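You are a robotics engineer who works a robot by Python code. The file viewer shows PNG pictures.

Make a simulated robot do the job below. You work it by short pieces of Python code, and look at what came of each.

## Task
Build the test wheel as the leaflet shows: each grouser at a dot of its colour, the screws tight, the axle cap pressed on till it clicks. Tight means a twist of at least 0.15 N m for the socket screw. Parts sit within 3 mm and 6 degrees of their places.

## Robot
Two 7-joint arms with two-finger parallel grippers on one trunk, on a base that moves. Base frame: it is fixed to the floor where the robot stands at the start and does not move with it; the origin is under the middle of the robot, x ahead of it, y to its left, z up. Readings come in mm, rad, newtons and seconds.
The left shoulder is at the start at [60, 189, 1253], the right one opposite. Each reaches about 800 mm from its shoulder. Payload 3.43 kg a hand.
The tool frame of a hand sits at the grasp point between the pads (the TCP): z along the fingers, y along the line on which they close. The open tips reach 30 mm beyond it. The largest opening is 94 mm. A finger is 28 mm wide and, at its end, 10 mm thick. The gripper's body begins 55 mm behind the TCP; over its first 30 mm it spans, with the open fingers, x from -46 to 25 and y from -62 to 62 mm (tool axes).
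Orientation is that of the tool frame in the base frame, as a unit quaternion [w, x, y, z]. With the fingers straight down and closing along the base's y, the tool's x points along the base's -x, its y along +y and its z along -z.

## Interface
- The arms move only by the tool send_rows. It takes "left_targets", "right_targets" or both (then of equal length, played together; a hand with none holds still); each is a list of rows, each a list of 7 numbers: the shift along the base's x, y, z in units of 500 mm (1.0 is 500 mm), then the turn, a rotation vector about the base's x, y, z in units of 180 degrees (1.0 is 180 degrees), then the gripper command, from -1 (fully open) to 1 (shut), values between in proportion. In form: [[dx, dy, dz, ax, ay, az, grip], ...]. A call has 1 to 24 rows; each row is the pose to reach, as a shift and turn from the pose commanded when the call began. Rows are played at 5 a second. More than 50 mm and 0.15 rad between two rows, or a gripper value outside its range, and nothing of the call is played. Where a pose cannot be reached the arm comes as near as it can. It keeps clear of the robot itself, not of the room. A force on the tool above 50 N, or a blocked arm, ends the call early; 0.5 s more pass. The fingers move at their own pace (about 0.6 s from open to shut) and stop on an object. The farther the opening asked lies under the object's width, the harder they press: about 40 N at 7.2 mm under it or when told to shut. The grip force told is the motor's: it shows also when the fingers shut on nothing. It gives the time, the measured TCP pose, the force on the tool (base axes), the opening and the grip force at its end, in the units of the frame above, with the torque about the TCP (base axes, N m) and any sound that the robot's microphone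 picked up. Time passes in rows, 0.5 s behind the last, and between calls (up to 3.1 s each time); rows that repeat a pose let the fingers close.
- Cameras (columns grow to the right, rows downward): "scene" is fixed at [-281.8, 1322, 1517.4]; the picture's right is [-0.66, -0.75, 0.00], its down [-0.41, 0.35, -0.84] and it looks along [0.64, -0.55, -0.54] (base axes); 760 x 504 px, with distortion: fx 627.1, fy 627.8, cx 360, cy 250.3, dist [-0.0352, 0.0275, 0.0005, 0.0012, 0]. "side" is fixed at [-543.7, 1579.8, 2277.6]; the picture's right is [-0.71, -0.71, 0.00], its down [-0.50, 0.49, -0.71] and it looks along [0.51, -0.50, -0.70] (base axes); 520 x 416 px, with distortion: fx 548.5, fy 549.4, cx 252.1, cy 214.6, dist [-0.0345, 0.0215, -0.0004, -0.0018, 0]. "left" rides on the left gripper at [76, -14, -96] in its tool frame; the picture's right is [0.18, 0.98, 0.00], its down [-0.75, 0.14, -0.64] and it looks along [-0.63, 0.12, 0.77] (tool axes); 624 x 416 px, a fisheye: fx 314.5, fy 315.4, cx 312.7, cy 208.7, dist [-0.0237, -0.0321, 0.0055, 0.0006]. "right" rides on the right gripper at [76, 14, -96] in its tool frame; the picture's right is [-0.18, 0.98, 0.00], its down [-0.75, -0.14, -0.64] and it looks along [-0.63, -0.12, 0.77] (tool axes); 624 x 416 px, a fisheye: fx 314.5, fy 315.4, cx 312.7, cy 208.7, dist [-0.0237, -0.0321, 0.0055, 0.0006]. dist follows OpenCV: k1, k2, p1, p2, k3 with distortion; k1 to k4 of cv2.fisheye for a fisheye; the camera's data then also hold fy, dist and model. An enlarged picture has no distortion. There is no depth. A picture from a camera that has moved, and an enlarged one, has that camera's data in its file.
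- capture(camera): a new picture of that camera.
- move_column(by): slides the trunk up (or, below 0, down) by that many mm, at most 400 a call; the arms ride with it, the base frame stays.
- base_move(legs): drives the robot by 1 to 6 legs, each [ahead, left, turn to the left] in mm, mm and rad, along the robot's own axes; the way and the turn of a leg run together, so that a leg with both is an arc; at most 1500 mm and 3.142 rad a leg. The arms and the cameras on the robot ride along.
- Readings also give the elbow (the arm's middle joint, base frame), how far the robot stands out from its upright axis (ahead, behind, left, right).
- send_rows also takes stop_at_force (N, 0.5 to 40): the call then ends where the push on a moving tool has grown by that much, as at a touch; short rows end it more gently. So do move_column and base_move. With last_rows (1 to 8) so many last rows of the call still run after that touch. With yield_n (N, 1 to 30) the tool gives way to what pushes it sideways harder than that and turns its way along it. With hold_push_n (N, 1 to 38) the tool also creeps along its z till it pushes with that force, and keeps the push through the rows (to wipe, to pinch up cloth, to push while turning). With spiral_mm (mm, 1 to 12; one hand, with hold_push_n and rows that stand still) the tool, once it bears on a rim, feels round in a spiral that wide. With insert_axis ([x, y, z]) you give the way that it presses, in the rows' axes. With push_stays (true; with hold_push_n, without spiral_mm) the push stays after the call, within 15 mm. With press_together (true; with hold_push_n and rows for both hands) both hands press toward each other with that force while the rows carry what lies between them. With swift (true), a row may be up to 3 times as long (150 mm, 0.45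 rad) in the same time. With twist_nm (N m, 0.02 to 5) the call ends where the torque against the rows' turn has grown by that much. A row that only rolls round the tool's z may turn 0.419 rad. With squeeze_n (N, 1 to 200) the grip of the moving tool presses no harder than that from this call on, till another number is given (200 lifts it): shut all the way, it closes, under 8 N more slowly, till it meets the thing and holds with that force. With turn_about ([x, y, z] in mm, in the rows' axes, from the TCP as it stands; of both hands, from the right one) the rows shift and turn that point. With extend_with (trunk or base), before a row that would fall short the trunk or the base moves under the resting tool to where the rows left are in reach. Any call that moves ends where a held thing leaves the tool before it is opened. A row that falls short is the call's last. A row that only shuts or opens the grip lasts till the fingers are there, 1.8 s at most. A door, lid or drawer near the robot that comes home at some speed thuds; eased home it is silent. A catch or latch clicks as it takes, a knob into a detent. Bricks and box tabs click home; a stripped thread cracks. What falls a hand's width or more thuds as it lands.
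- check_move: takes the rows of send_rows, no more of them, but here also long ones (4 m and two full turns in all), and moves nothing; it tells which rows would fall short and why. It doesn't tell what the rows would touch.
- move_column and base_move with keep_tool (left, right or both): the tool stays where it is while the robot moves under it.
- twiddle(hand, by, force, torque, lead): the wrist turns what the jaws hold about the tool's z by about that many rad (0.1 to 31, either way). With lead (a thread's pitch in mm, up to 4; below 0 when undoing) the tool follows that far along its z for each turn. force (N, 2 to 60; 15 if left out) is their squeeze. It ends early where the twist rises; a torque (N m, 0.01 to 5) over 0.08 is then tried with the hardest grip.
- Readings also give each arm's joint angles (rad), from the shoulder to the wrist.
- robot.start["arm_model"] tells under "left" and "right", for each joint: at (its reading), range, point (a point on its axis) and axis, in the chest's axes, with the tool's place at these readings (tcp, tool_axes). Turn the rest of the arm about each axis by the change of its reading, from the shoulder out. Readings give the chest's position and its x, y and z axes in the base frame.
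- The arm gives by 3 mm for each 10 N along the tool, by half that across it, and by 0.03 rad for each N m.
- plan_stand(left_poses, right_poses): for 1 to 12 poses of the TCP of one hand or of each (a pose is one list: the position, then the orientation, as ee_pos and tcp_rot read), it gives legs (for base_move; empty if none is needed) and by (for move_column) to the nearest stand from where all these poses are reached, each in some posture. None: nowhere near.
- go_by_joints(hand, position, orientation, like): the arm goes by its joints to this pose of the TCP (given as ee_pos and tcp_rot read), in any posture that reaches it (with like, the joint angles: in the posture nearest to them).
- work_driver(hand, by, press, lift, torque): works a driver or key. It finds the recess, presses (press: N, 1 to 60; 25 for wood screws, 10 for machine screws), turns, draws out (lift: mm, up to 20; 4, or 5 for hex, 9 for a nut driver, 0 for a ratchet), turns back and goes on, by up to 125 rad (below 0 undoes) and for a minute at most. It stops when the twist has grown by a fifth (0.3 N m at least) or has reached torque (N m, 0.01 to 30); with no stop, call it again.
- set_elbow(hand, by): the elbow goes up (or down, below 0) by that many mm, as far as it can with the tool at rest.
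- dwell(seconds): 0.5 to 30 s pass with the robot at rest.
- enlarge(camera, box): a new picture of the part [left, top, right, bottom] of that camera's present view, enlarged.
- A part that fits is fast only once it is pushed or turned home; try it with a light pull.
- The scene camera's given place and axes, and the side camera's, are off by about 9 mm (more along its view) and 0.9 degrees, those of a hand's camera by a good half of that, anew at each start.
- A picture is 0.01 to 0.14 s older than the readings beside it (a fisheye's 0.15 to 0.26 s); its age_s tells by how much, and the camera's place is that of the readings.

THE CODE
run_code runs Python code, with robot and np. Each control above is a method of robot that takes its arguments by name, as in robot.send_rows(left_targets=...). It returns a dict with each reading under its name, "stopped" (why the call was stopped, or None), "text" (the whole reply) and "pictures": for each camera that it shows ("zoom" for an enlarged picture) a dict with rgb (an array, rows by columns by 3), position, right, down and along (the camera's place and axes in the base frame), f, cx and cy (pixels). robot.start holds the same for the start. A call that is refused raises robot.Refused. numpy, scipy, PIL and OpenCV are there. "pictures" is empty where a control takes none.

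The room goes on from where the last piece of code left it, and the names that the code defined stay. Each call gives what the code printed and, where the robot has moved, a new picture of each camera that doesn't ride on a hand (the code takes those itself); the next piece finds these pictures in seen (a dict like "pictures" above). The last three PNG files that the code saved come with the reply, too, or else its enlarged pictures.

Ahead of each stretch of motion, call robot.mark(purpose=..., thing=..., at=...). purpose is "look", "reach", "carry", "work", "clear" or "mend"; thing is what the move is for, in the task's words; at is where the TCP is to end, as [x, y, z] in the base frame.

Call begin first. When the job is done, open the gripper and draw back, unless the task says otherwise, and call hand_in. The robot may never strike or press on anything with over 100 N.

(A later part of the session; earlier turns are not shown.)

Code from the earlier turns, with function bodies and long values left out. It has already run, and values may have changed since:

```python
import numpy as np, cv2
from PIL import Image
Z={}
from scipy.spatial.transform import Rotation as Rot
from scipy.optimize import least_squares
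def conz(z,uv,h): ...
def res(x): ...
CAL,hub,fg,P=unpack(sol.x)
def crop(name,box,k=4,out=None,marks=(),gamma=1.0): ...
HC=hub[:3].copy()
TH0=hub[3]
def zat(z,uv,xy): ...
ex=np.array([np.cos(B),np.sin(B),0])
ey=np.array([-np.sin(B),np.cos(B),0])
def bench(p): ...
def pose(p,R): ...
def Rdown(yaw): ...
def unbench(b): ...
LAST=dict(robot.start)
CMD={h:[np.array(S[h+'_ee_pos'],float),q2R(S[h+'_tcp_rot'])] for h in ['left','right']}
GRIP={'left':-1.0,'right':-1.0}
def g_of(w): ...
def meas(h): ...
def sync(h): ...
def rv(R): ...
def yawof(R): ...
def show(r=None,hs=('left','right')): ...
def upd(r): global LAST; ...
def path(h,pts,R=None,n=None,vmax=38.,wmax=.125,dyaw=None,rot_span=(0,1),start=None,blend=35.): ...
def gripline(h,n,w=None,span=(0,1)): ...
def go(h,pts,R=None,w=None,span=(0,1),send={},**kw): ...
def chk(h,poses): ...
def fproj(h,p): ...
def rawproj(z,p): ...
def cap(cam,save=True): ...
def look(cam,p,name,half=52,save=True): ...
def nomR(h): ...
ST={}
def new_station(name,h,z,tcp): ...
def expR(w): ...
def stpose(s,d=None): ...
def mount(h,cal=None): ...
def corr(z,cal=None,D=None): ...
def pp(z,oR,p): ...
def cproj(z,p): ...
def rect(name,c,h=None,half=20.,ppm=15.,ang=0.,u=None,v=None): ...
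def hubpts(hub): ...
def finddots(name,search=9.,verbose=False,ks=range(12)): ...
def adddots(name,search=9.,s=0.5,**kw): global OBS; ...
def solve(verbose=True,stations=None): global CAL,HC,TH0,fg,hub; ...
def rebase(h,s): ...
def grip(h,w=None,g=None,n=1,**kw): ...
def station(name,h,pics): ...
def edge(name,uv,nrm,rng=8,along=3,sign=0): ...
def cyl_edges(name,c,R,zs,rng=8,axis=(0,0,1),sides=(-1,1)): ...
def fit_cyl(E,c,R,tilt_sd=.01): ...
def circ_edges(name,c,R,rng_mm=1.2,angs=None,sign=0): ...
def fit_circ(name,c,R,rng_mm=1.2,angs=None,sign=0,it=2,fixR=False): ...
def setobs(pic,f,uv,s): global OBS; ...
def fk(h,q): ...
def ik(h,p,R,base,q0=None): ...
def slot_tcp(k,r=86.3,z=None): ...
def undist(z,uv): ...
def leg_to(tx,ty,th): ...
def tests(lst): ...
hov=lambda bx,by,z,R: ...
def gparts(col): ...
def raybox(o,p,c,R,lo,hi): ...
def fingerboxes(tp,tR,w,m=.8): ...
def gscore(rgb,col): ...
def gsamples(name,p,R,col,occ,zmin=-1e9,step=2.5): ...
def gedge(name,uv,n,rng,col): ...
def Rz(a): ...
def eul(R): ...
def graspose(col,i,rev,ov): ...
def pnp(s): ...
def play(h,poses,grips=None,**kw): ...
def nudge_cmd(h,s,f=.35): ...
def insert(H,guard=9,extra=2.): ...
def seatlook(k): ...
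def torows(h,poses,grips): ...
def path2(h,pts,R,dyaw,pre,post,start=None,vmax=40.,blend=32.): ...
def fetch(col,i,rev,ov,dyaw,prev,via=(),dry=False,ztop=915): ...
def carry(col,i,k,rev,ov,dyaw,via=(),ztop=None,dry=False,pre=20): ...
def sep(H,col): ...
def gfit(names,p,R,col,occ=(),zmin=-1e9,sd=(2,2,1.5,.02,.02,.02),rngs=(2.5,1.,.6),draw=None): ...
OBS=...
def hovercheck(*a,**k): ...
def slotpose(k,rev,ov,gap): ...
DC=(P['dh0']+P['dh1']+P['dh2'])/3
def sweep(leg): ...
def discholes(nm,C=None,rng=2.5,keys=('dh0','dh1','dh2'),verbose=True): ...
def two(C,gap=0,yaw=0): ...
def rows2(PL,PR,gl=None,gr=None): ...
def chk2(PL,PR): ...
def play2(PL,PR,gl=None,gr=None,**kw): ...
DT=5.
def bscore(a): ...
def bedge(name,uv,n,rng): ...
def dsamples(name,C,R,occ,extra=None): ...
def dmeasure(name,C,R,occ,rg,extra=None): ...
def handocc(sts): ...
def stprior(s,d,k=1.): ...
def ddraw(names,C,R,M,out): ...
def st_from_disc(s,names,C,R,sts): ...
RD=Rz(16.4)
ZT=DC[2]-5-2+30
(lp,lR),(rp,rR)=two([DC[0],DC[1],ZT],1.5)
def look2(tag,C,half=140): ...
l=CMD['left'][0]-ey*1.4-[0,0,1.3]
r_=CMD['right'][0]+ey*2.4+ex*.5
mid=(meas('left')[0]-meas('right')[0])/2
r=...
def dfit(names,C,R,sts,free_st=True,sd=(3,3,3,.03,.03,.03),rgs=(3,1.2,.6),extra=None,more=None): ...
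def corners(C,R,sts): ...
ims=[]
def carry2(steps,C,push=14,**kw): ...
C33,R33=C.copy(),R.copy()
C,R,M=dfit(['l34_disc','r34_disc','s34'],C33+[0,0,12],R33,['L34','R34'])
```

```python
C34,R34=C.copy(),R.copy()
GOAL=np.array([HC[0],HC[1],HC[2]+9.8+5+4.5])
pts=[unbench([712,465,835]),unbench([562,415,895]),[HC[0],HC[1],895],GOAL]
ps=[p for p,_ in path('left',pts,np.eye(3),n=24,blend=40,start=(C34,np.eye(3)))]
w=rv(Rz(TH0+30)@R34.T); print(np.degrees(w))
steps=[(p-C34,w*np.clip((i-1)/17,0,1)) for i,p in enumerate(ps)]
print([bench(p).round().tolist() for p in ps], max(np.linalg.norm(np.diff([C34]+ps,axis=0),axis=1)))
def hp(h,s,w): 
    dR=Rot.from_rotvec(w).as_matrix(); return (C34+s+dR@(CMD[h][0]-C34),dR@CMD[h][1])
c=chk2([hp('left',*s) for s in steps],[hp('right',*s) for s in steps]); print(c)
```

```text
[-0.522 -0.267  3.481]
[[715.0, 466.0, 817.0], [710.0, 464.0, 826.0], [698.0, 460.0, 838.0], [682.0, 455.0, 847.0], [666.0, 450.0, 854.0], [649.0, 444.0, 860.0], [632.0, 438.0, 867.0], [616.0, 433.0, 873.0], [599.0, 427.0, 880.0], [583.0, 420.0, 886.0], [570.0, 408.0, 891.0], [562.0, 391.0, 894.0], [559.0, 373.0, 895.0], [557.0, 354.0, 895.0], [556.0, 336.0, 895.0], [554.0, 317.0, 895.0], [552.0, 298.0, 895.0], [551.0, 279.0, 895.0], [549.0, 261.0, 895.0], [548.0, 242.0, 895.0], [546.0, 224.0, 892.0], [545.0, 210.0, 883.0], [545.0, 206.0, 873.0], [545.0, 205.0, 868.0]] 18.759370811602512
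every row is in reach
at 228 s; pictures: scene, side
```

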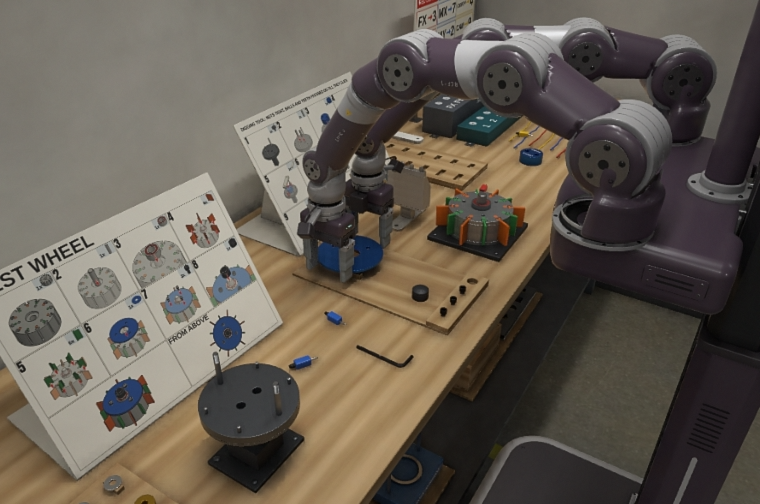

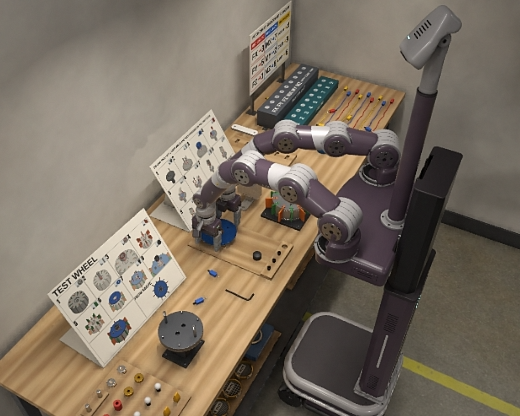

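```python
GOAL=np.array([HC[0],HC[1],889.])
pts=[unbench([712,465,835]),unbench([562,415,895]),unbench([546,235,895]),GOAL]
ps=[p for p,_ in path('left',pts,np.eye(3),n=24,blend=40,start=(C34,np.eye(3)))]
steps=[(p-C34,w*np.clip((i-1)/17,0,1)) for i,p in enumerate(ps)]
carry2(steps,C34,push=15)
upd(robot.dwell(seconds=0.5)); show()
Cg=(meas('left')[0]+meas('right')[0])/2-[0,0,22.3]; print(bench(Cg-HC))
look2('35',Cg,150)
C,R,M=dfit(['l35_disc','r35_disc','s35'],Cg,Rz(TH0+30),['L35','R35'],rgs=(4,2,1,.6)); print(bench(C-HC),eul(R)); corners(C,R,['L35','R35'])
ddraw(['l35_disc','r35_disc'],C,R,M,'a.png'); Image.fromarray(Z['s35']['rgb']).save('b.png')
```

```text
t 233.1 stopped: None
left pos [449.9 394.9 911.4] cmd [449.9 394.9 911.4] yaw -70.05 roterr(deg) [0. 0. 0.] F [-0.4, 0.6, 0.5] T [-0.03, -0.01, -0.02] w 69.9 gf 0.0
right pos [480.  306.9 912.2] cmd [480.  306.9 912.2] yaw 109.63 roterr(deg) [0. 0. 0.] F [-0.8, -0.7, -0.1] T [-0.01, 0.0, 0.0] w 69.8 gf 0.1
  >> left joints allow a turn about the tool's z of: [2.269, -2.443]
  >> right joints allow a turn about the tool's z of: [2.443, -1.222]
forces in bench [-0.214  0.689  0.5  ] [-0.965 -0.446 -0.1  ] distance 93.0
t 233.6 stopped: None
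left pos [448.1 393.7 913.9] cmd [449.9 394.9 911.4] yaw -70.05 roterr(deg) [0. 0. 0.] F [-0.4, -0.5, -0.5] T [0.01, -0.03, 0.0] w 69.9 gf 0.1
right pos [480.4 306.9 912.1] cmd [480.  306.9 912.2] yaw 109.63 roterr(deg) [0. 0. 0.] F [-0.7, -0.5, -0.6] T [0.01, 0.02, 0.01] w 69.8 gf 0.0
[-0.644 -0.491 41.933]
{'r35_disc': 12} med 0.35 sd [1.565 2.786 2.396 0.019 0.022 0.03 ]
[ 1.841 -1.631 54.485] [ 16.299   2.277 -24.143]
L35 [-4.99 47.78  9.77] [ 0.6  0.6 -0.9 -0.7 -0.4 -0.4]
   corner r 53.64, below disc bottom 1.77
   corner r 51.25, below disc bottom -2.38
R35 [  1.   -45.17   9.19] [ 0.3 -0.   0.3 -0.7 -0.3 -0.8]
   corner r 40.58, below disc bottom 24.91
   corner r 40.04, below disc bottom 28.94
at 234 s; pictures: scene, side, a.png, b.png
```

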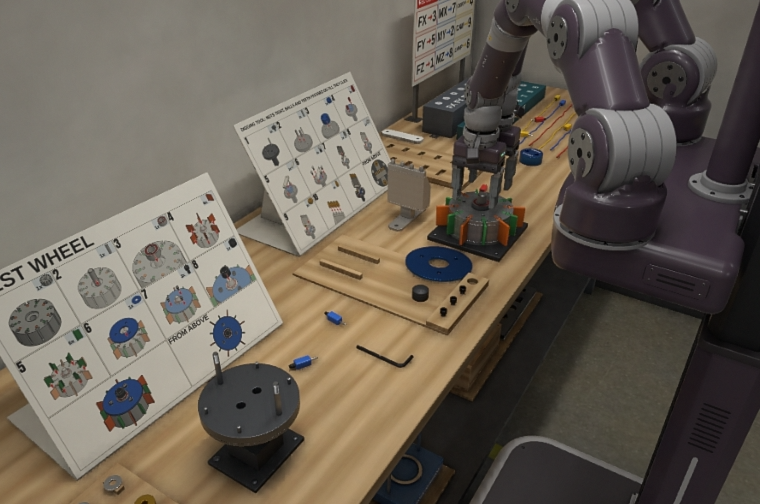

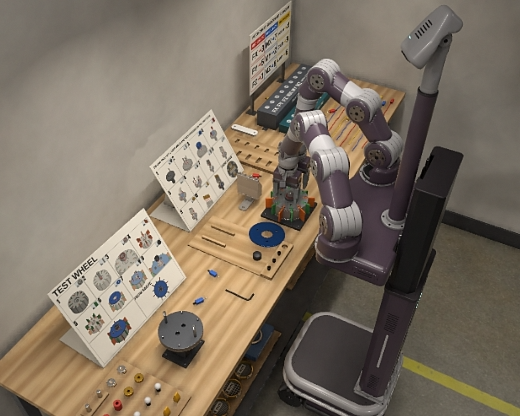

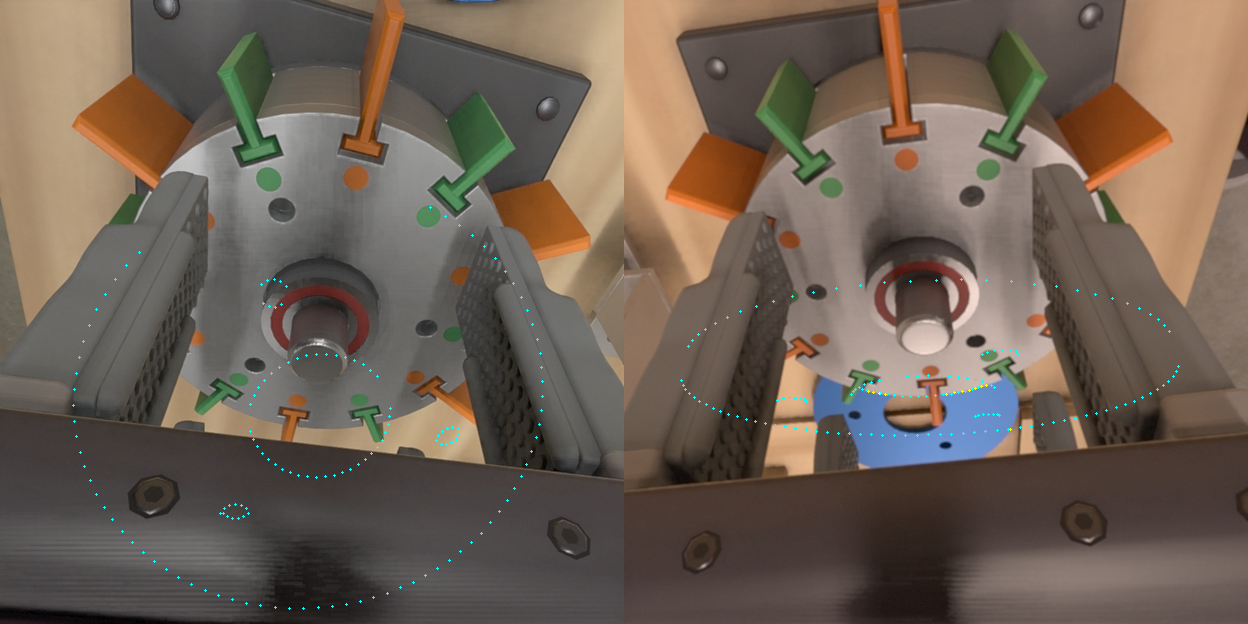

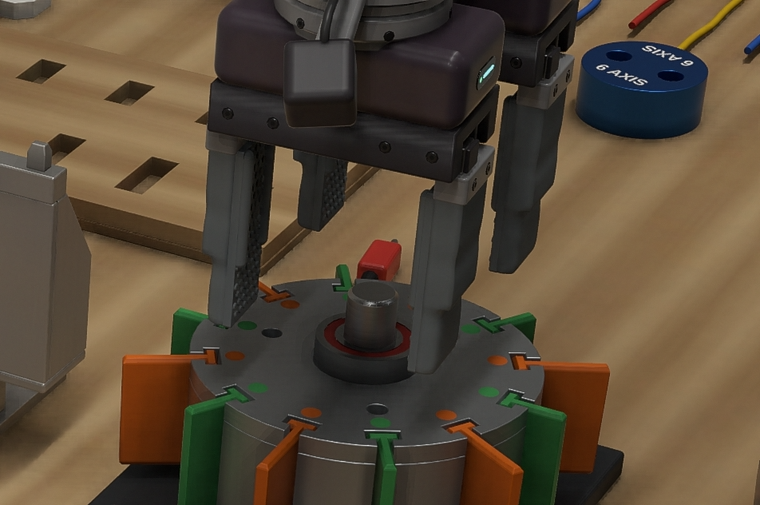

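```python
print(LAST['text'])
for s in ['L35','R35']: ST[s]['d']=np.zeros(6)
look('scene',unbench([540,420,790]),'s36',48); look('side',unbench([540,400,790]),'d36',40)
z=cap('right',False); look('right',unbench([560,390,790]),'r36',52)
```

```text
time_s: 233.6
left_ee_pos: [448.1, 393.7, 913.9]
left_tcp_rot: [0.003, 0.574, 0.819, -0.004]
left_wrist_force: [-0.4, -0.5, -0.5]
left_mean force: [0.24, -0.43, -0.36]
left_ft_torque: [0.01, -0.03, 0.0]
left_width: 69.9
left_grasp_force: 0.1
left_joint angles: [-0.794, 0.787, 0.415, 1.379, 0.014, 0.55, -0.728]
left_elbow: [297.0, 481.9, 1327.8]
right_ee_pos: [480.4, 306.9, 912.1]
right_tcp_rot: [0.002, 0.817, -0.576, 0.001]
right_wrist_force: [-0.7, -0.5, -0.6]
right_mean force: [-0.22, -0.04, -0.23]
right_ft_torque: [0.01, 0.02, 0.01]
right_width: 69.8
right_grasp_force: 0.0
right_joint angles: [0.105, 0.625, 0.353, 2.007, -0.04, 0.154, -1.691]
right_elbow: [404.7, 294.5, 1379.2]
trunk travel left (down, up): [-764.0, 226.0]
robot x, y, heading: [54.2, 413.1, 0.286]
stands out: [431.0, 245.0, 280.0, 329.0]
chest position: [55.1, 414.0, 1192.0]
chest axes: [[0.9591, 0.2829, -0.0017], [-0.2829, 0.9591, 0.0011], [0.0019, -0.0006, 1.0]]
at 234 s; pictures: s36.png, d36.png, r36.png
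```

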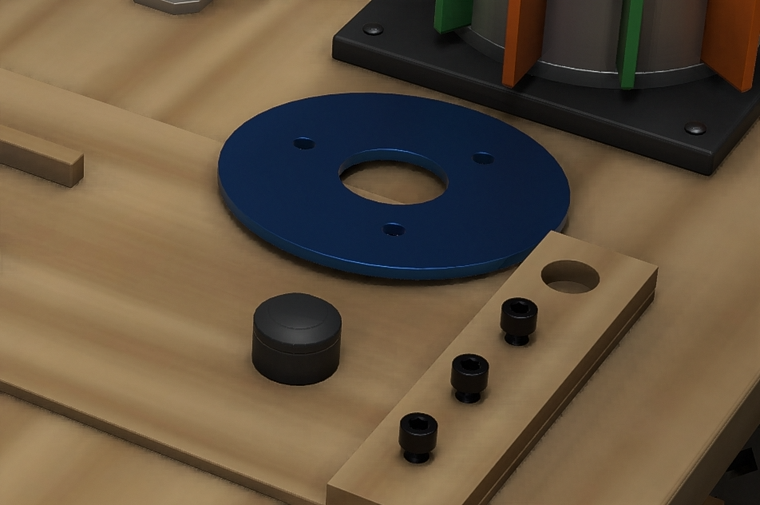

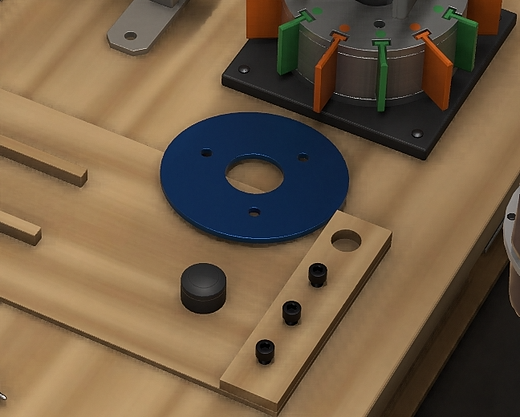

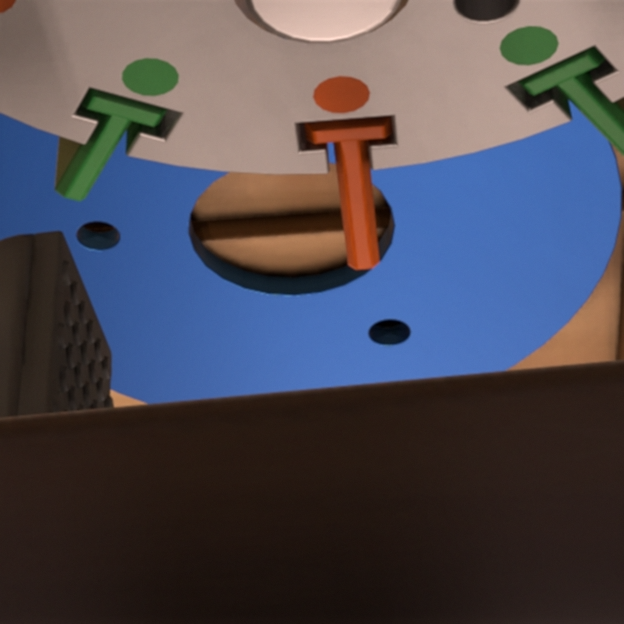

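```python
for h_ in [789.7]:
    print([bench(conz(Z['s36'],uv,h_)).round(1) for uv in [(304,143),(483,157),(394,229)]])
hs=np.array([conz(Z['s36'],uv,789.7) for uv in [(304,143),(483,157),(394,229)]]); C0=hs.mean(0); a0=np.degrees(np.arctan2(*(hs[0]-C0)[1::-1])); print(bench(C0),a0)
for s in ['L35','R35']:
    nm=s.lower()+'_disc'; print(adddots(nm,6),pnp(s),ST[s]['d'])
Z['r36']['st']='R35'
C,R,M=dfit(['s36','d36'],C0,Rz(a0),[],sd=(3,3,1,.05,.05,.05)); print(bench(C),eul(R)); C36,R36=C.copy(),R.copy()
ddraw(['s36','d36'],C,R,M,'a.png')
print('tray corners',bench(P['t1']),bench(P['t2']),'holder',bench(P['c1']),bench(P['c2']),bench(P['c3']))
print('screws now',[ (conz(Z['s36'],uv,P['s1'][2])-P[k]).round(1) for k,uv in [('s1',(519,307)),('s2',(470,364)),('s3',(418,423))]])
print('cap now',conz(Z['s36'],(297,316),805.5),'was',conz(Z['s_small'],(230,245),805.5))
print('hub plate corners',[bench(conz(Z['s36'],uv,791.5)).round(1) for uv in [(333,38),(710,147)]])
e=conz(Z['s36'],(710,147),791.5); print('bench top',zat(Z['s36'],(709,174),e),'tray top',P['t1'][2])
crop('r36',(160,150,420,310),4,gamma=.6,marks=[cproj('r36',C+R@np.array([21.65*np.cos(a),21.65*np.sin(a),dz])) for a in np.radians(np.arange(0,360,20)) for dz in(0,-5)])
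```

```text
[array([600.3, 368.5, 789.7]), array([535.7, 339.6, 789.7]), array([542.5, 403.2, 789.7])]
[559.505 370.427 789.7  ] 13.7128150382305
8 10.635180437122198 [ 1.509  1.188 -1.97   0.199 -0.743  0.867]
8 3.4352475484232574 [ 0.09  -0.029  0.628 -0.458 -0.18  -0.443]
{'s36': 117, 'd36': 147} med 0.43 sd [0.149 0.165 0.163 0.001 0.001 0.007]
[560.214 369.227 788.622] [12.843  0.317  4.676]
tray corners [794.489 557.996 784.857] [794.107 379.507 784.885] holder [445.628 557.49  794.849] [445.71  378.507 794.819] [489.238 558.136 794.833]
screws now [array([0.1, 0.2, 0. ]), array([-0. ,  0.4, -0. ]), array([ 0.1,  0.3, -0. ])]
cap now [376.428 623.705 805.5  ] was [376.875 623.344 805.5  ]
hub plate corners [array([627. , 293.8, 791.5]), array([461.9, 287.6, 791.5])]
bench top [361.095 405.79  778.791] tray top 784.8567983148021
at 234 s; pictures: a.png, r36_c.png
```

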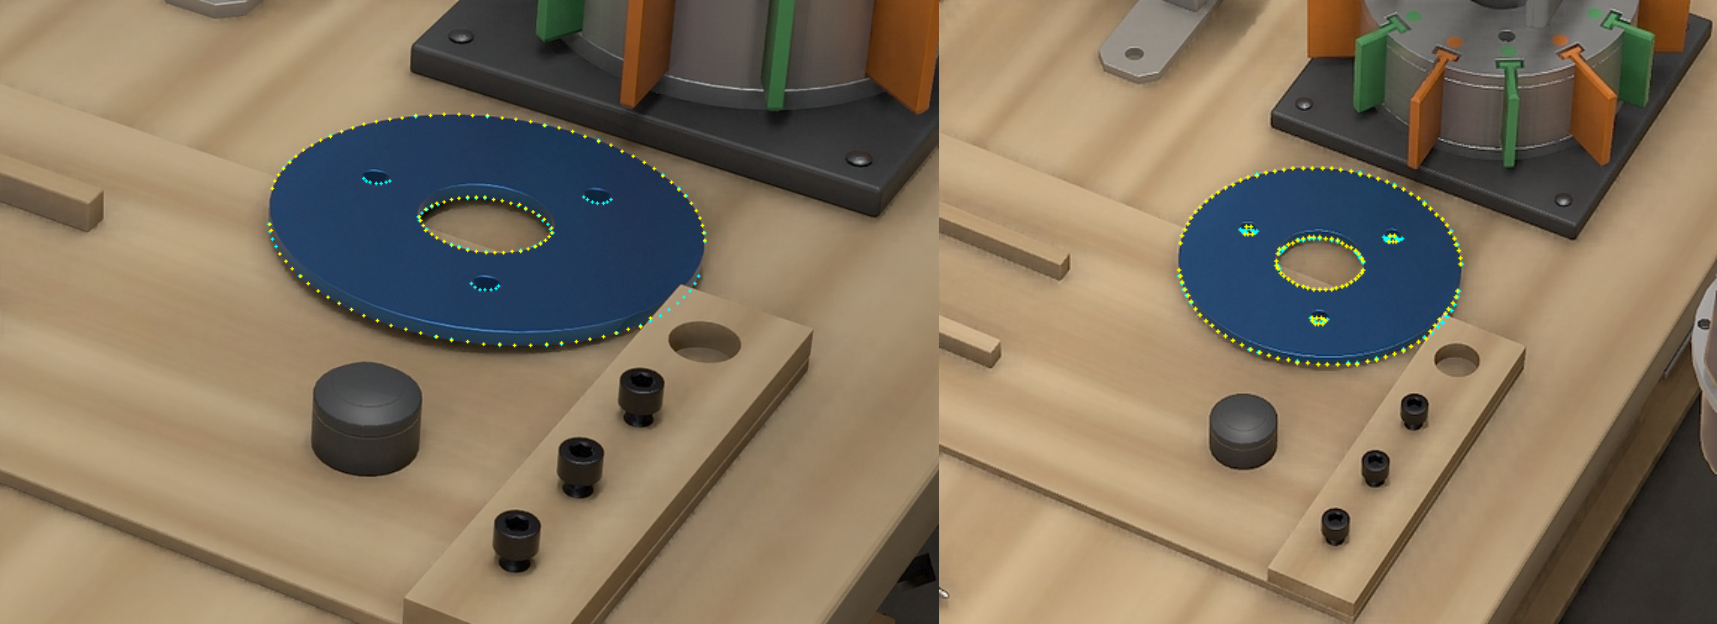

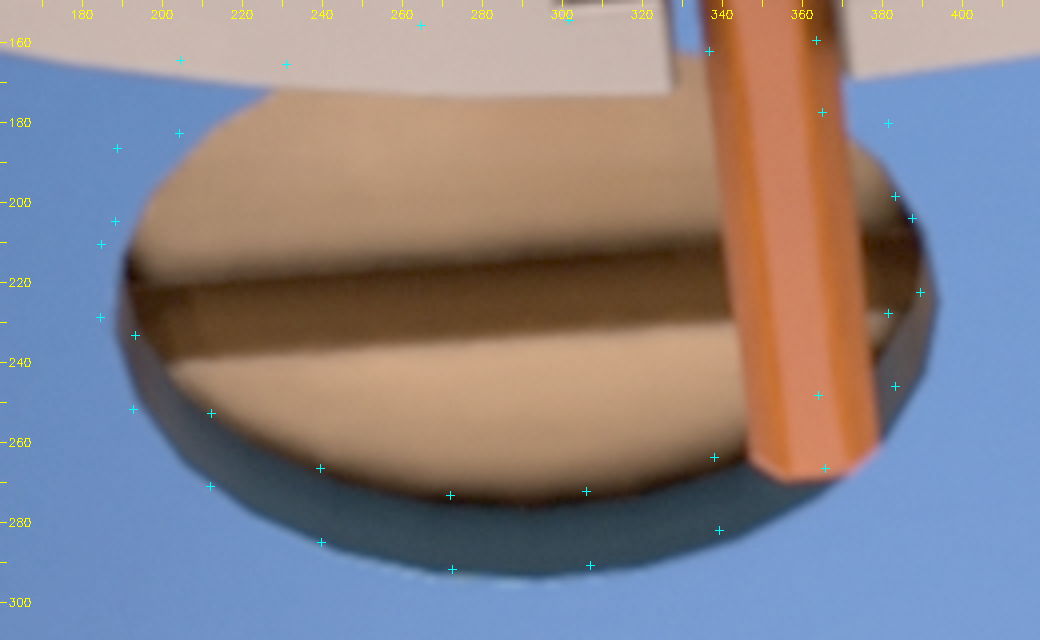

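```python
sync('left'); sync('right')
UA=-25+16.4   # grip direction in the base frame
def holegrip(C,R,ua,above):
    n=R[:,2]; u=Rz(ua)@np.array([1.,0,0]); u-=n*(u@n); u/=np.linalg.norm(u)
    Rt=np.array([np.cross(u,-n),u,-n]).T
    return C+u*42.75+n*(30-DT+above),Rt
gp,gR=holegrip(C36,R36,UA,0.3); hp_,_=holegrip(C36,R36,UA,24); print(bench(gp),yawof(gR))
PL=path('left',[CMD['left'][0]+ey*45+[0,0,6],[hp_[0],hp_[1],905],hp_],gR,n=12,blend=35,rot_span=(.15,.85))
PARK=unbench([470,10,1000])
PR=path('right',[CMD['right'][0]-ey*50+[0,0,25],PARK],Rdown(76.4),n=12,blend=40,rot_span=(.2,1))
print([bench(p).round().tolist() for p,R in PL]); c=chk2(PL+[(gp,gR)],PR+[PR[-1]]); print(c)
if 'every row' in c:
    robot.mark(purpose='mend',thing='blue disc (slipped; take it again with one hand)',at=[float(v) for v in gp])
    play2(PL,PR,gripline('left',12,61.5,(.3,.8)),None); upd(robot.dwell(seconds=0.5)); show()
    look('left',C36+Rz(UA)@np.array([25,0,0]),'l37_disc',130); station('L37','left',['l37_disc']); look('scene',C36+[0,0,15],'s37',46)
```

```text
[598.993 349.204 812.348] -98.45198171844984
[[541.0, 256.0, 915.0], [541.0, 267.0, 916.0], [544.0, 283.0, 917.0], [551.0, 301.0, 917.0], [563.0, 315.0, 914.0], [577.0, 327.0, 911.0], [589.0, 339.0, 902.0], [597.0, 346.0, 887.0], [599.0, 347.0, 869.0], [599.0, 347.0, 851.0], [599.0, 347.0, 841.0], [599.0, 347.0, 836.0]]
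every row is in reach
t 237.6 stopped: None
left pos [477.3 504.6 831.8] cmd [476.584 502.262 835.969] yaw -98.46 roterr(deg) [-0.263 -0.281 -0.006] F [-1.1, 0.7, -0.6] T [-0.02, -0.01, 0.0] w 61.9 gf 0.1
right pos [ 447.4  143.8 1000.1] cmd [ 448.054  142.294 1000.   ] yaw 76.68 roterr(deg) [-0.322  0.038  0.275] F [-0.4, 0.4, -0.3] T [0.03, 0.03, 0.01] w 69.8 gf 0.1
at 238 s; pictures: scene, side, l37_disc.png, s37.png
```

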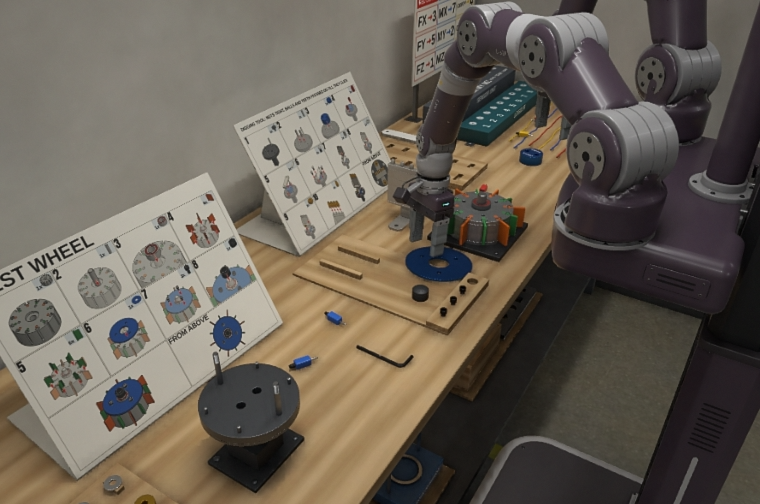

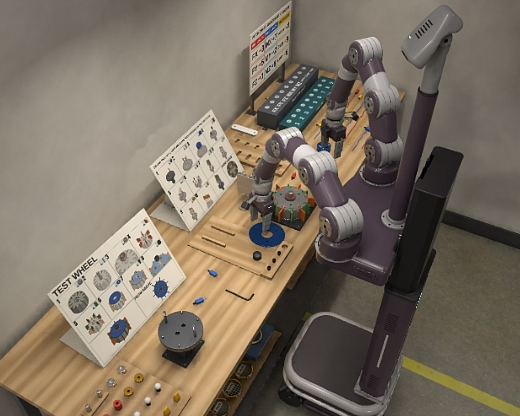

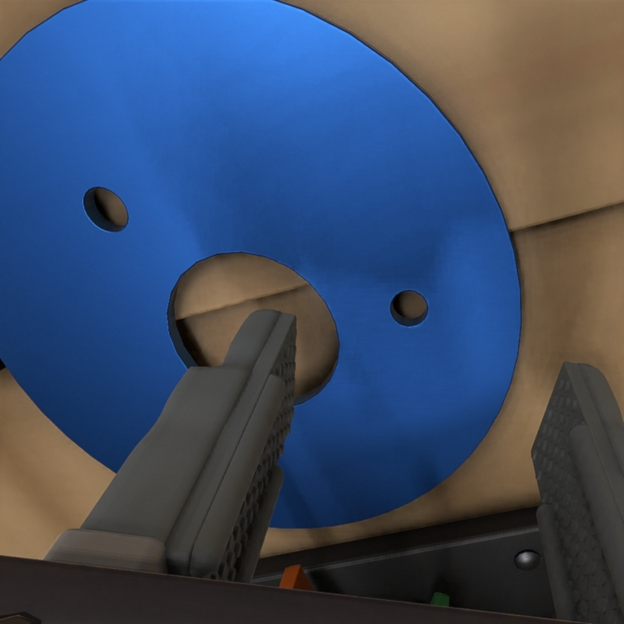

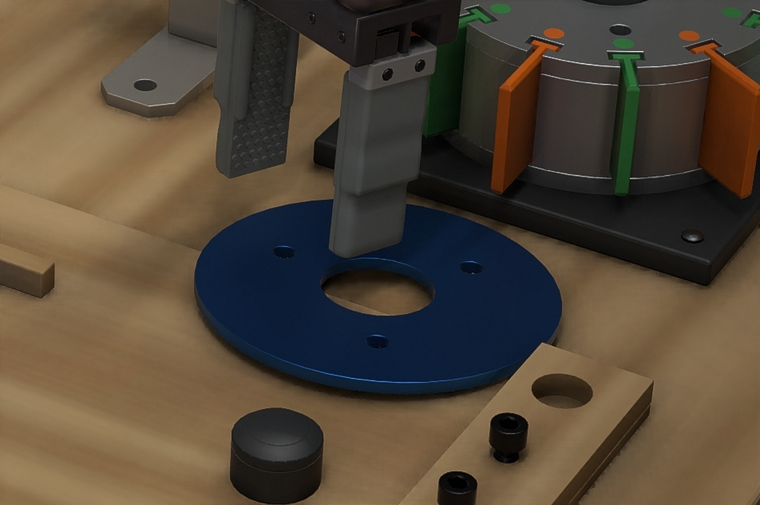

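```python
C,R,M=dfit(['l37_disc','s37','d36'],C36,R36,['L37'],sd=(1,1,.5,.01,.01,.03)); print(bench(C),eul(R),ST['L37']['d']); C37,R37=C.copy(),R.copy()
ddraw(['l37_disc','s37'],C,R,M,'a.png')
def tips(C,R,s):
    p,Rr=stpose(s); w=LAST[ST[s]['h']+'_width']
    for nm,y in [('inner',-w/2),('outer',w/2)]:
        print(nm,[(round(float(np.linalg.norm(q[:2])),2),round(float(-q[2]),2)) for q in [R.T@(p+Rr@np.array([x,y,30])-C) for x in(-13.8,0,13.8)]],'(r, depth under the top)')
tips(C,R,'L37')
rebase('left','L37')
gp,gR=holegrip(C37,R37,UA,0.); n=R37[:,2]
ps=[(gp+n*d,gR) for d in [16,11,7,4,2,.5,-.3]]
r=play('left',ps,stop_at_force=3); upd(robot.dwell(seconds=0.5)); show(r,hs=['left']); show(hs=['left'])
look('left',C37+Rz(UA)@np.array([25,0,0]),'l38_disc',140); station('L38','left',['l38_disc']); look('scene',C37+[0,0,15],'s38',46)
C,R,M=dfit(['l38_disc','s38'],C37,R37,['L38'],sd=(.5,.5,.3,.005,.005,.01)); print(bench(C),eul(R),ST['L38']['d']); tips(C,R,'L38')
```

```text
{'l37_disc': 94, 's37': 111, 'd36': 133} med 0.46 sd [0.145 0.16  0.155 0.001 0.001 0.002]
[560.289 369.131 788.486] [13.106  0.33   4.652] [ 1.251 -0.744 -0.009  3.405  1.452  1.13 ]
inner [(18.35, -14.78), (13.73, -14.78), (20.53, -14.78)] (r, depth under the top)
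outer [(76.53, -15.03), (75.56, -15.02), (77.08, -15.02)] (r, depth under the top)
t 239.8 stopped: stopped in row 7 (left hand): the force on the tool changed by as much as was asked; the commanded pose now lies on the row's line, as far along as the tool got
left pos [474.8 505.1 813.7] cmd [476.171 503.953 813.578] yaw -98.46 roterr(deg) [-0.231 -0.308 -0.007] F [-0.2, -0.4, -1.2] T [-0.01, 0.0, 0.03] w 61.9 gf 0.1
  >> left joints allow a turn about the tool's z of: [1.571, -4.189]
  >> stopped in row 7 (left hand): the force on the tool changed by as much as was asked; the commanded pose now lies on the row's line, as far along as the tool got
t 240.3 stopped: None
left pos [474.8 505.1 813.7] cmd [476.171 503.953 813.578] yaw -98.46 roterr(deg) [-0.231 -0.308 -0.007] F [-0.2, -0.4, 0.2] T [0.0, -0.04, -0.01] w 61.9 gf 0.0
{'l38_disc': 82, 's38': 96} med 0.48 sd [0.229 0.253 0.222 0.001 0.001 0.003]
[560.277 368.96  788.358] [13.139  0.322  4.659] [ 1.572 -1.283 -0.364  3.002  1.599  0.846]
inner [(18.35, 3.54), (12.08, 3.54), (18.33, 3.55)] (r, depth under the top)
outer [(75.25, 3.3), (73.98, 3.31), (75.25, 3.32)] (r, depth under the top)
at 240 s; pictures: scene, side, a.png, l38_disc.png, s38.png
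```

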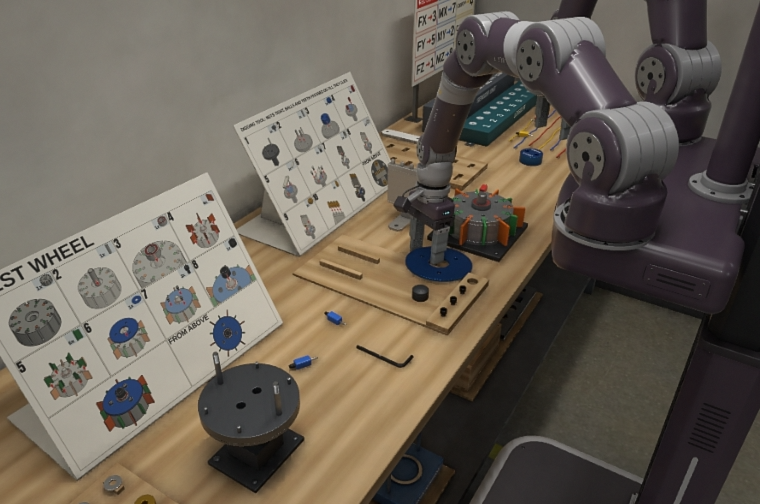

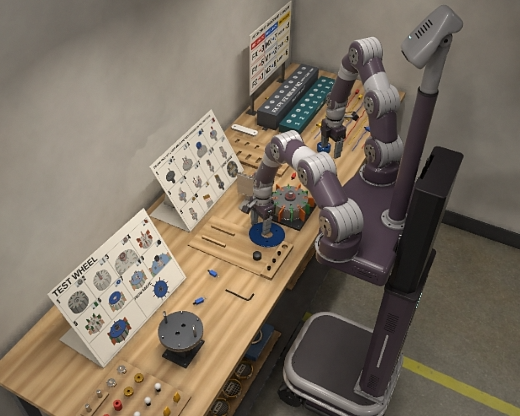

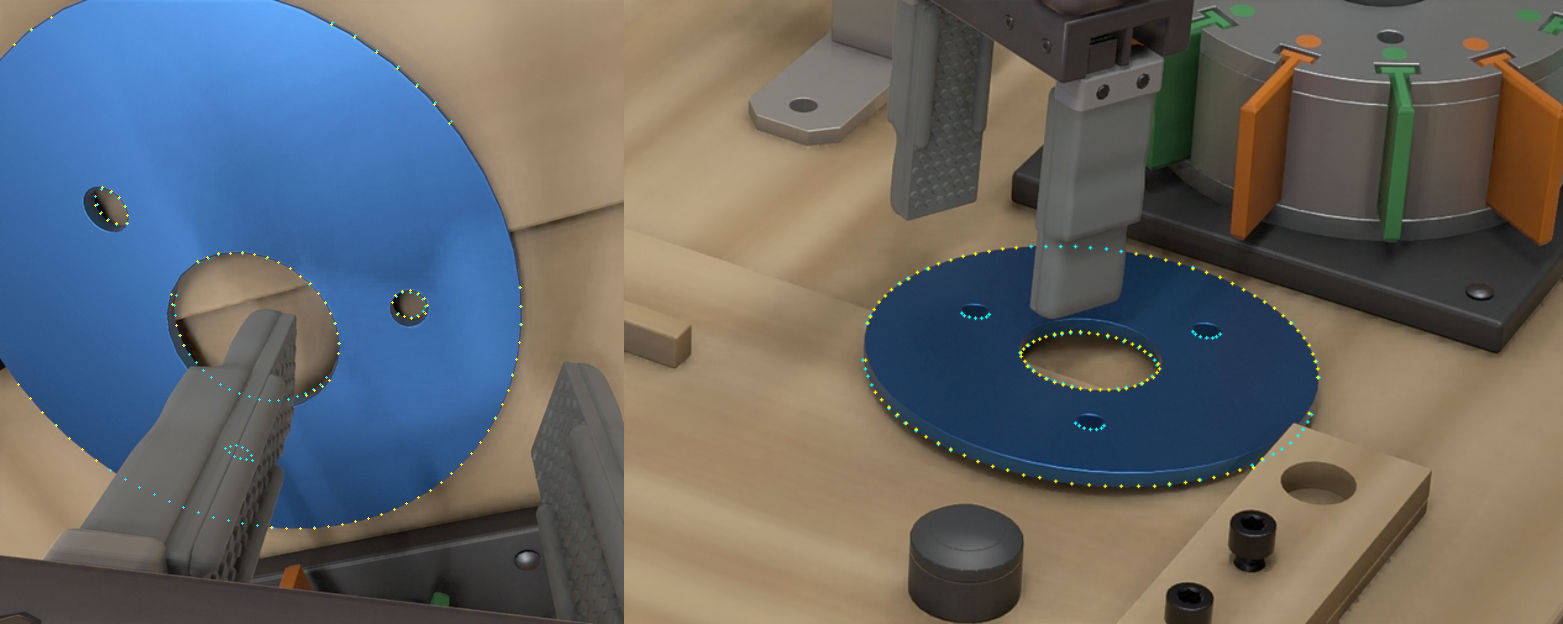

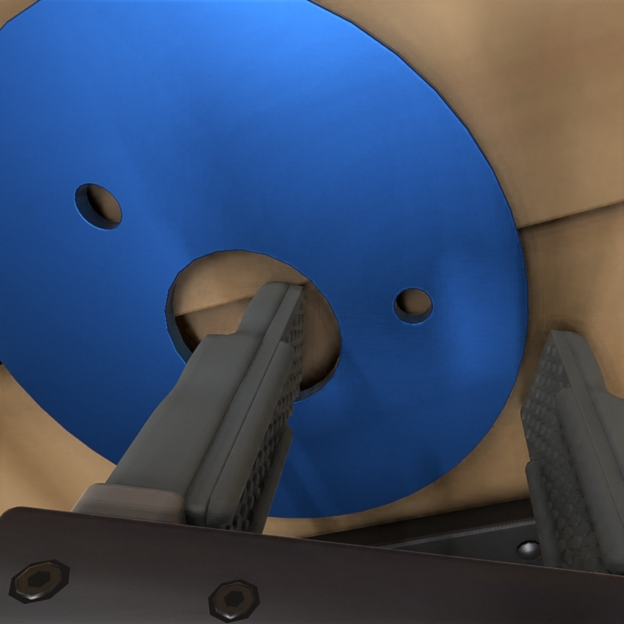

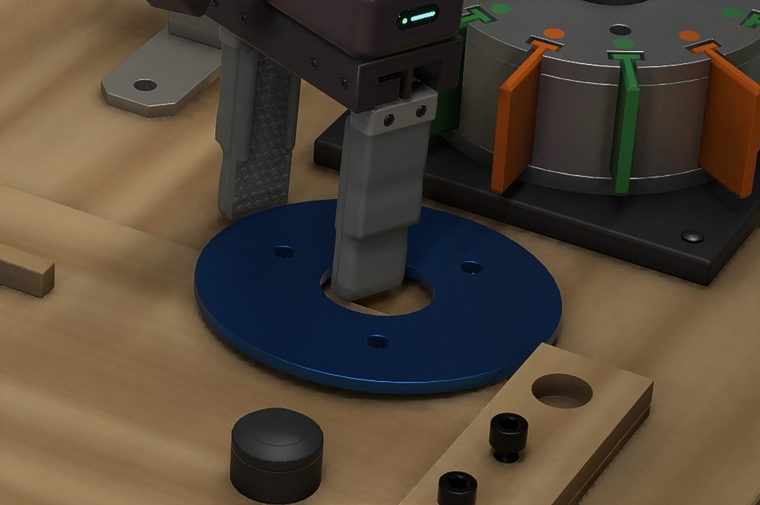

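```python
p0,R0=CMD['left']; p1=p0-n*1.4+R0[:,1]*-0.2
play('left',[(p1,R0),(p1,R0)],[GRIP['left'],1.0],squeeze_n=25); show(hs=['left'])
if 48<LAST['left_width']<56:
    play('left',[(p1+[0,0,d],R0) for d in [1.5,4,8,11,12]]); upd(robot.dwell(seconds=0.5)); show(hs=['left']); print(LAST.get('left_mean force'))
    look('left',C37+[0,0,11]+Rz(UA)@np.array([25,0,0]),'l39_disc',140); station('L39','left',['l39_disc']); look('scene',C37+[0,0,15],'s39',46)
    C,R,M=dfit(['l39_disc','s39'],C37+[0,0,11],R37,['L39'],sd=(2,2,3,.05,.05,.05)); print(bench(C),eul(R),ST['L39']['d']); tips(C,R,'L39')
    ddraw(['l39_disc','s39'],C,R,M,'a.png')
```

```text
t 241.3 stopped: None
left pos [474.9 505.4 813.6] cmd [475.94  504.091 812.189] yaw -98.61 roterr(deg) [ 0.027 -0.078 -0.163] F [0.2, -1.9, 3.0] T [0.03, 0.02, 0.0] w 50.4 gf 23.2
  >> left joints allow a turn about the tool's z of: [1.571, -4.189]
t 243.2 stopped: None
left pos [475.1 504.3 823.3] cmd [475.94  504.091 824.189] yaw -98.61 roterr(deg) [-0.048  0.009 -0.159] F [-0.2, 0.0, -0.5] T [-0.02, -0.07, 0.02] w 50.2 gf 23.2
[0.03, 0.1, -1.69]
{'l39_disc': 81, 's39': 103} med 0.37 sd [0.508 0.573 0.502 0.001 0.001 0.002]
[559.99  367.932 797.141] [12.974  0.208  4.465] [ 1.633 -1.175 -1.268  0.814 -2.037  1.138]
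inner [(22.47, 3.68), (18.16, 3.64), (23.13, 3.61)] (r, depth under the top)
outer [(69.62, 3.75), (68.35, 3.71), (69.84, 3.68)] (r, depth under the top)
at 243 s; pictures: scene, side, l39_disc.png, s39.png, a.png
```

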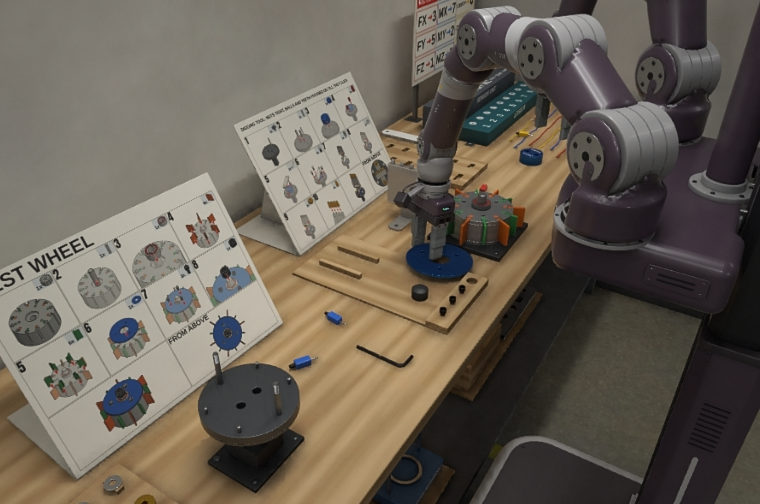

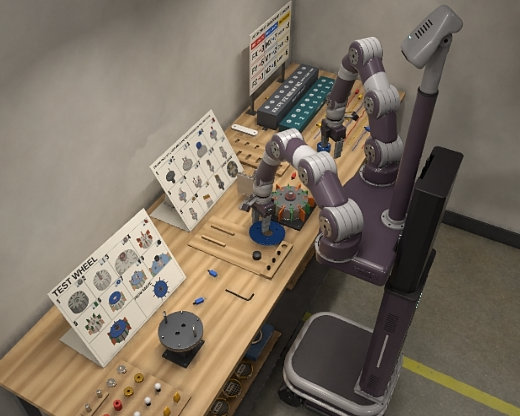

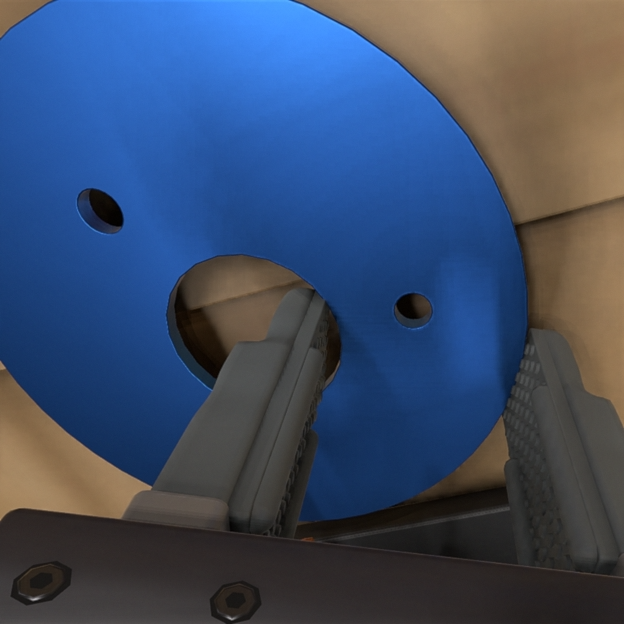

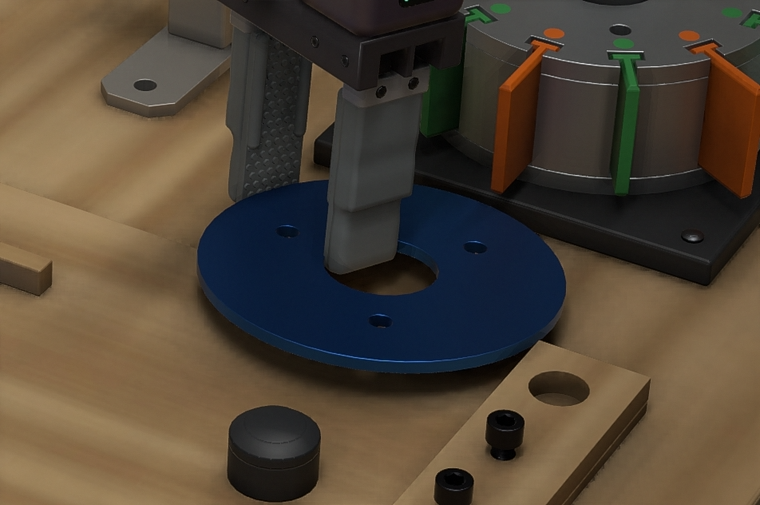

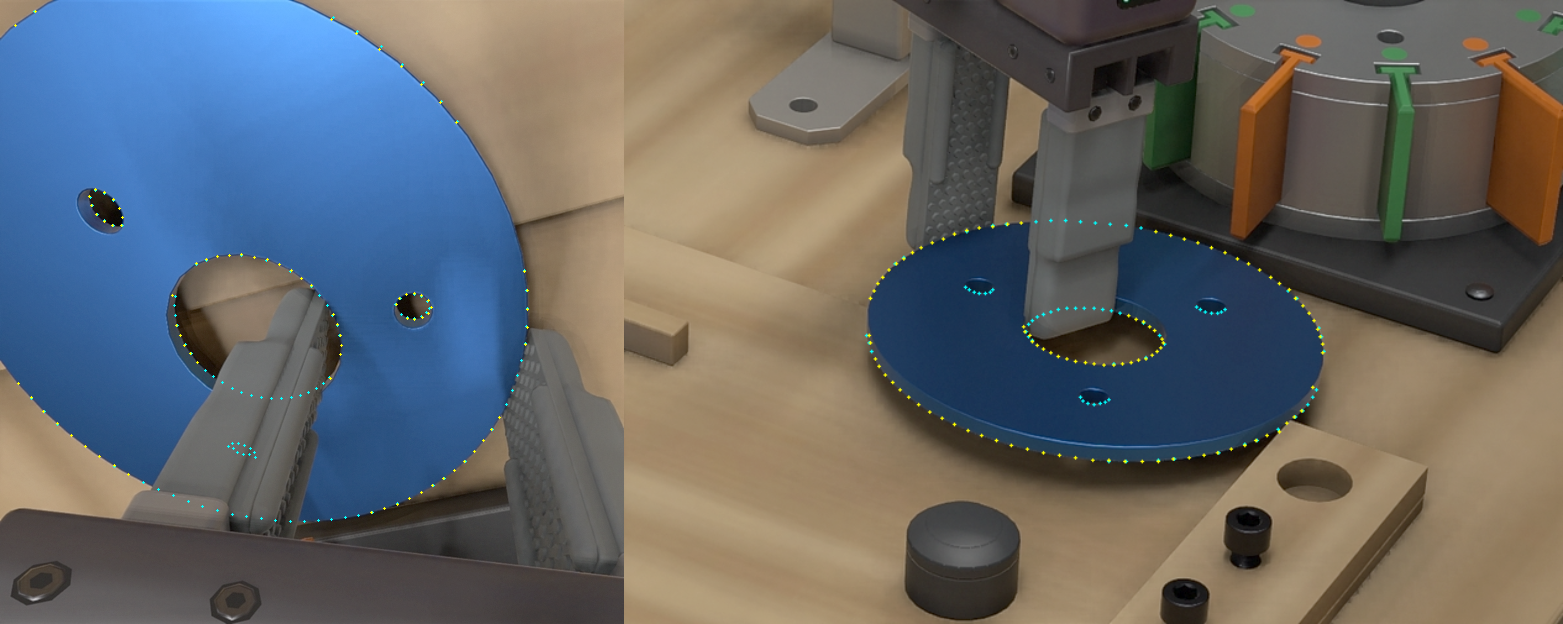

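```python
C39,R39=C.copy(),R.copy(); tp,tR=stpose('L39'); nudge_cmd('left','L39',.5)
inh=(tR.T@(C39-tp),tR.T@R39)
def tool_for(Cd,Rd):
    Rt=Rd@inh[1].T; return Cd-Rt@inh[0],Rt
RGOAL=Rz(TH0+30); U=tool_for(HC,RGOAL)[1][:,1].copy(); U[2]=0; U/=np.linalg.norm(U); print(bench(U))
BT=HC[2]+9.8
GOAL=np.array([HC[0],HC[1],BT+5+4])+U*6.5
pts=[C39+ex*4+ey*15+[0,0,4],unbench([564,385,896]),[GOAL[0],GOAL[1],896],GOAL]
ps=[p for p,_ in path('left',pts,np.eye(3),n=24,blend=22,start=(C39,np.eye(3)))]
w=rv(RGOAL@R39.T); poses=[tool_for(p,Rot.from_rotvec(w*np.clip((i-1)/9,0,1)).as_matrix()@R39) for i,p in enumerate(ps)]
print([bench(p).round().tolist() for p in ps]); c=chk('left',poses); print(c)
if 'every row' in c:
    robot.mark(purpose='carry',thing='blue disc',at=[float(v) for v in poses[-1][0]-[0,0,4]])
    play('left',poses); upd(robot.dwell(seconds=0.5)); show(hs=['left']); print(LAST.get('left_mean force'))
    look('left',GOAL+U*10,'l40_disc',150); look('left',GOAL,'l40_c',70); station('L40','left',['l40_disc','l40_c']); look('scene',GOAL+[0,0,0],'s40',46)
```

```text
[ 0.931 -0.365  0.   ]
[[561.0, 371.0, 798.0], [562.0, 377.0, 803.0], [564.0, 383.0, 814.0], [564.0, 384.0, 828.0], [564.0, 384.0, 842.0], [564.0, 384.0, 856.0], [564.0, 384.0, 870.0], [564.0, 383.0, 884.0], [563.0, 374.0, 894.0], [562.0, 360.0, 896.0], [561.0, 347.0, 896.0], [560.0, 333.0, 896.0], [559.0, 319.0, 896.0], [558.0, 305.0, 896.0], [557.0, 291.0, 896.0], [556.0, 277.0, 896.0], [555.0, 263.0, 896.0], [554.0, 249.0, 896.0], [553.0, 235.0, 896.0], [552.0, 221.0, 896.0], [551.0, 209.0, 891.0], [551.0, 203.0, 879.0], [551.0, 203.0, 871.0], [551.0, 203.0, 868.0]]
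every row is in reach
t 249.1 stopped: None
left pos [513.2 348.4 894.1] cmd [514.37  347.087 893.891] yaw -95.11 roterr(deg) [ 0.09  -0.157 -0.113] F [-0.3, 0.2, -2.4] T [0.02, -0.12, 0.03] w 50.2 gf 22.5
[0.06, -0.07, -1.55]
at 249 s; pictures: scene, side, l40_disc.png, l40_c.png, s40.png
```

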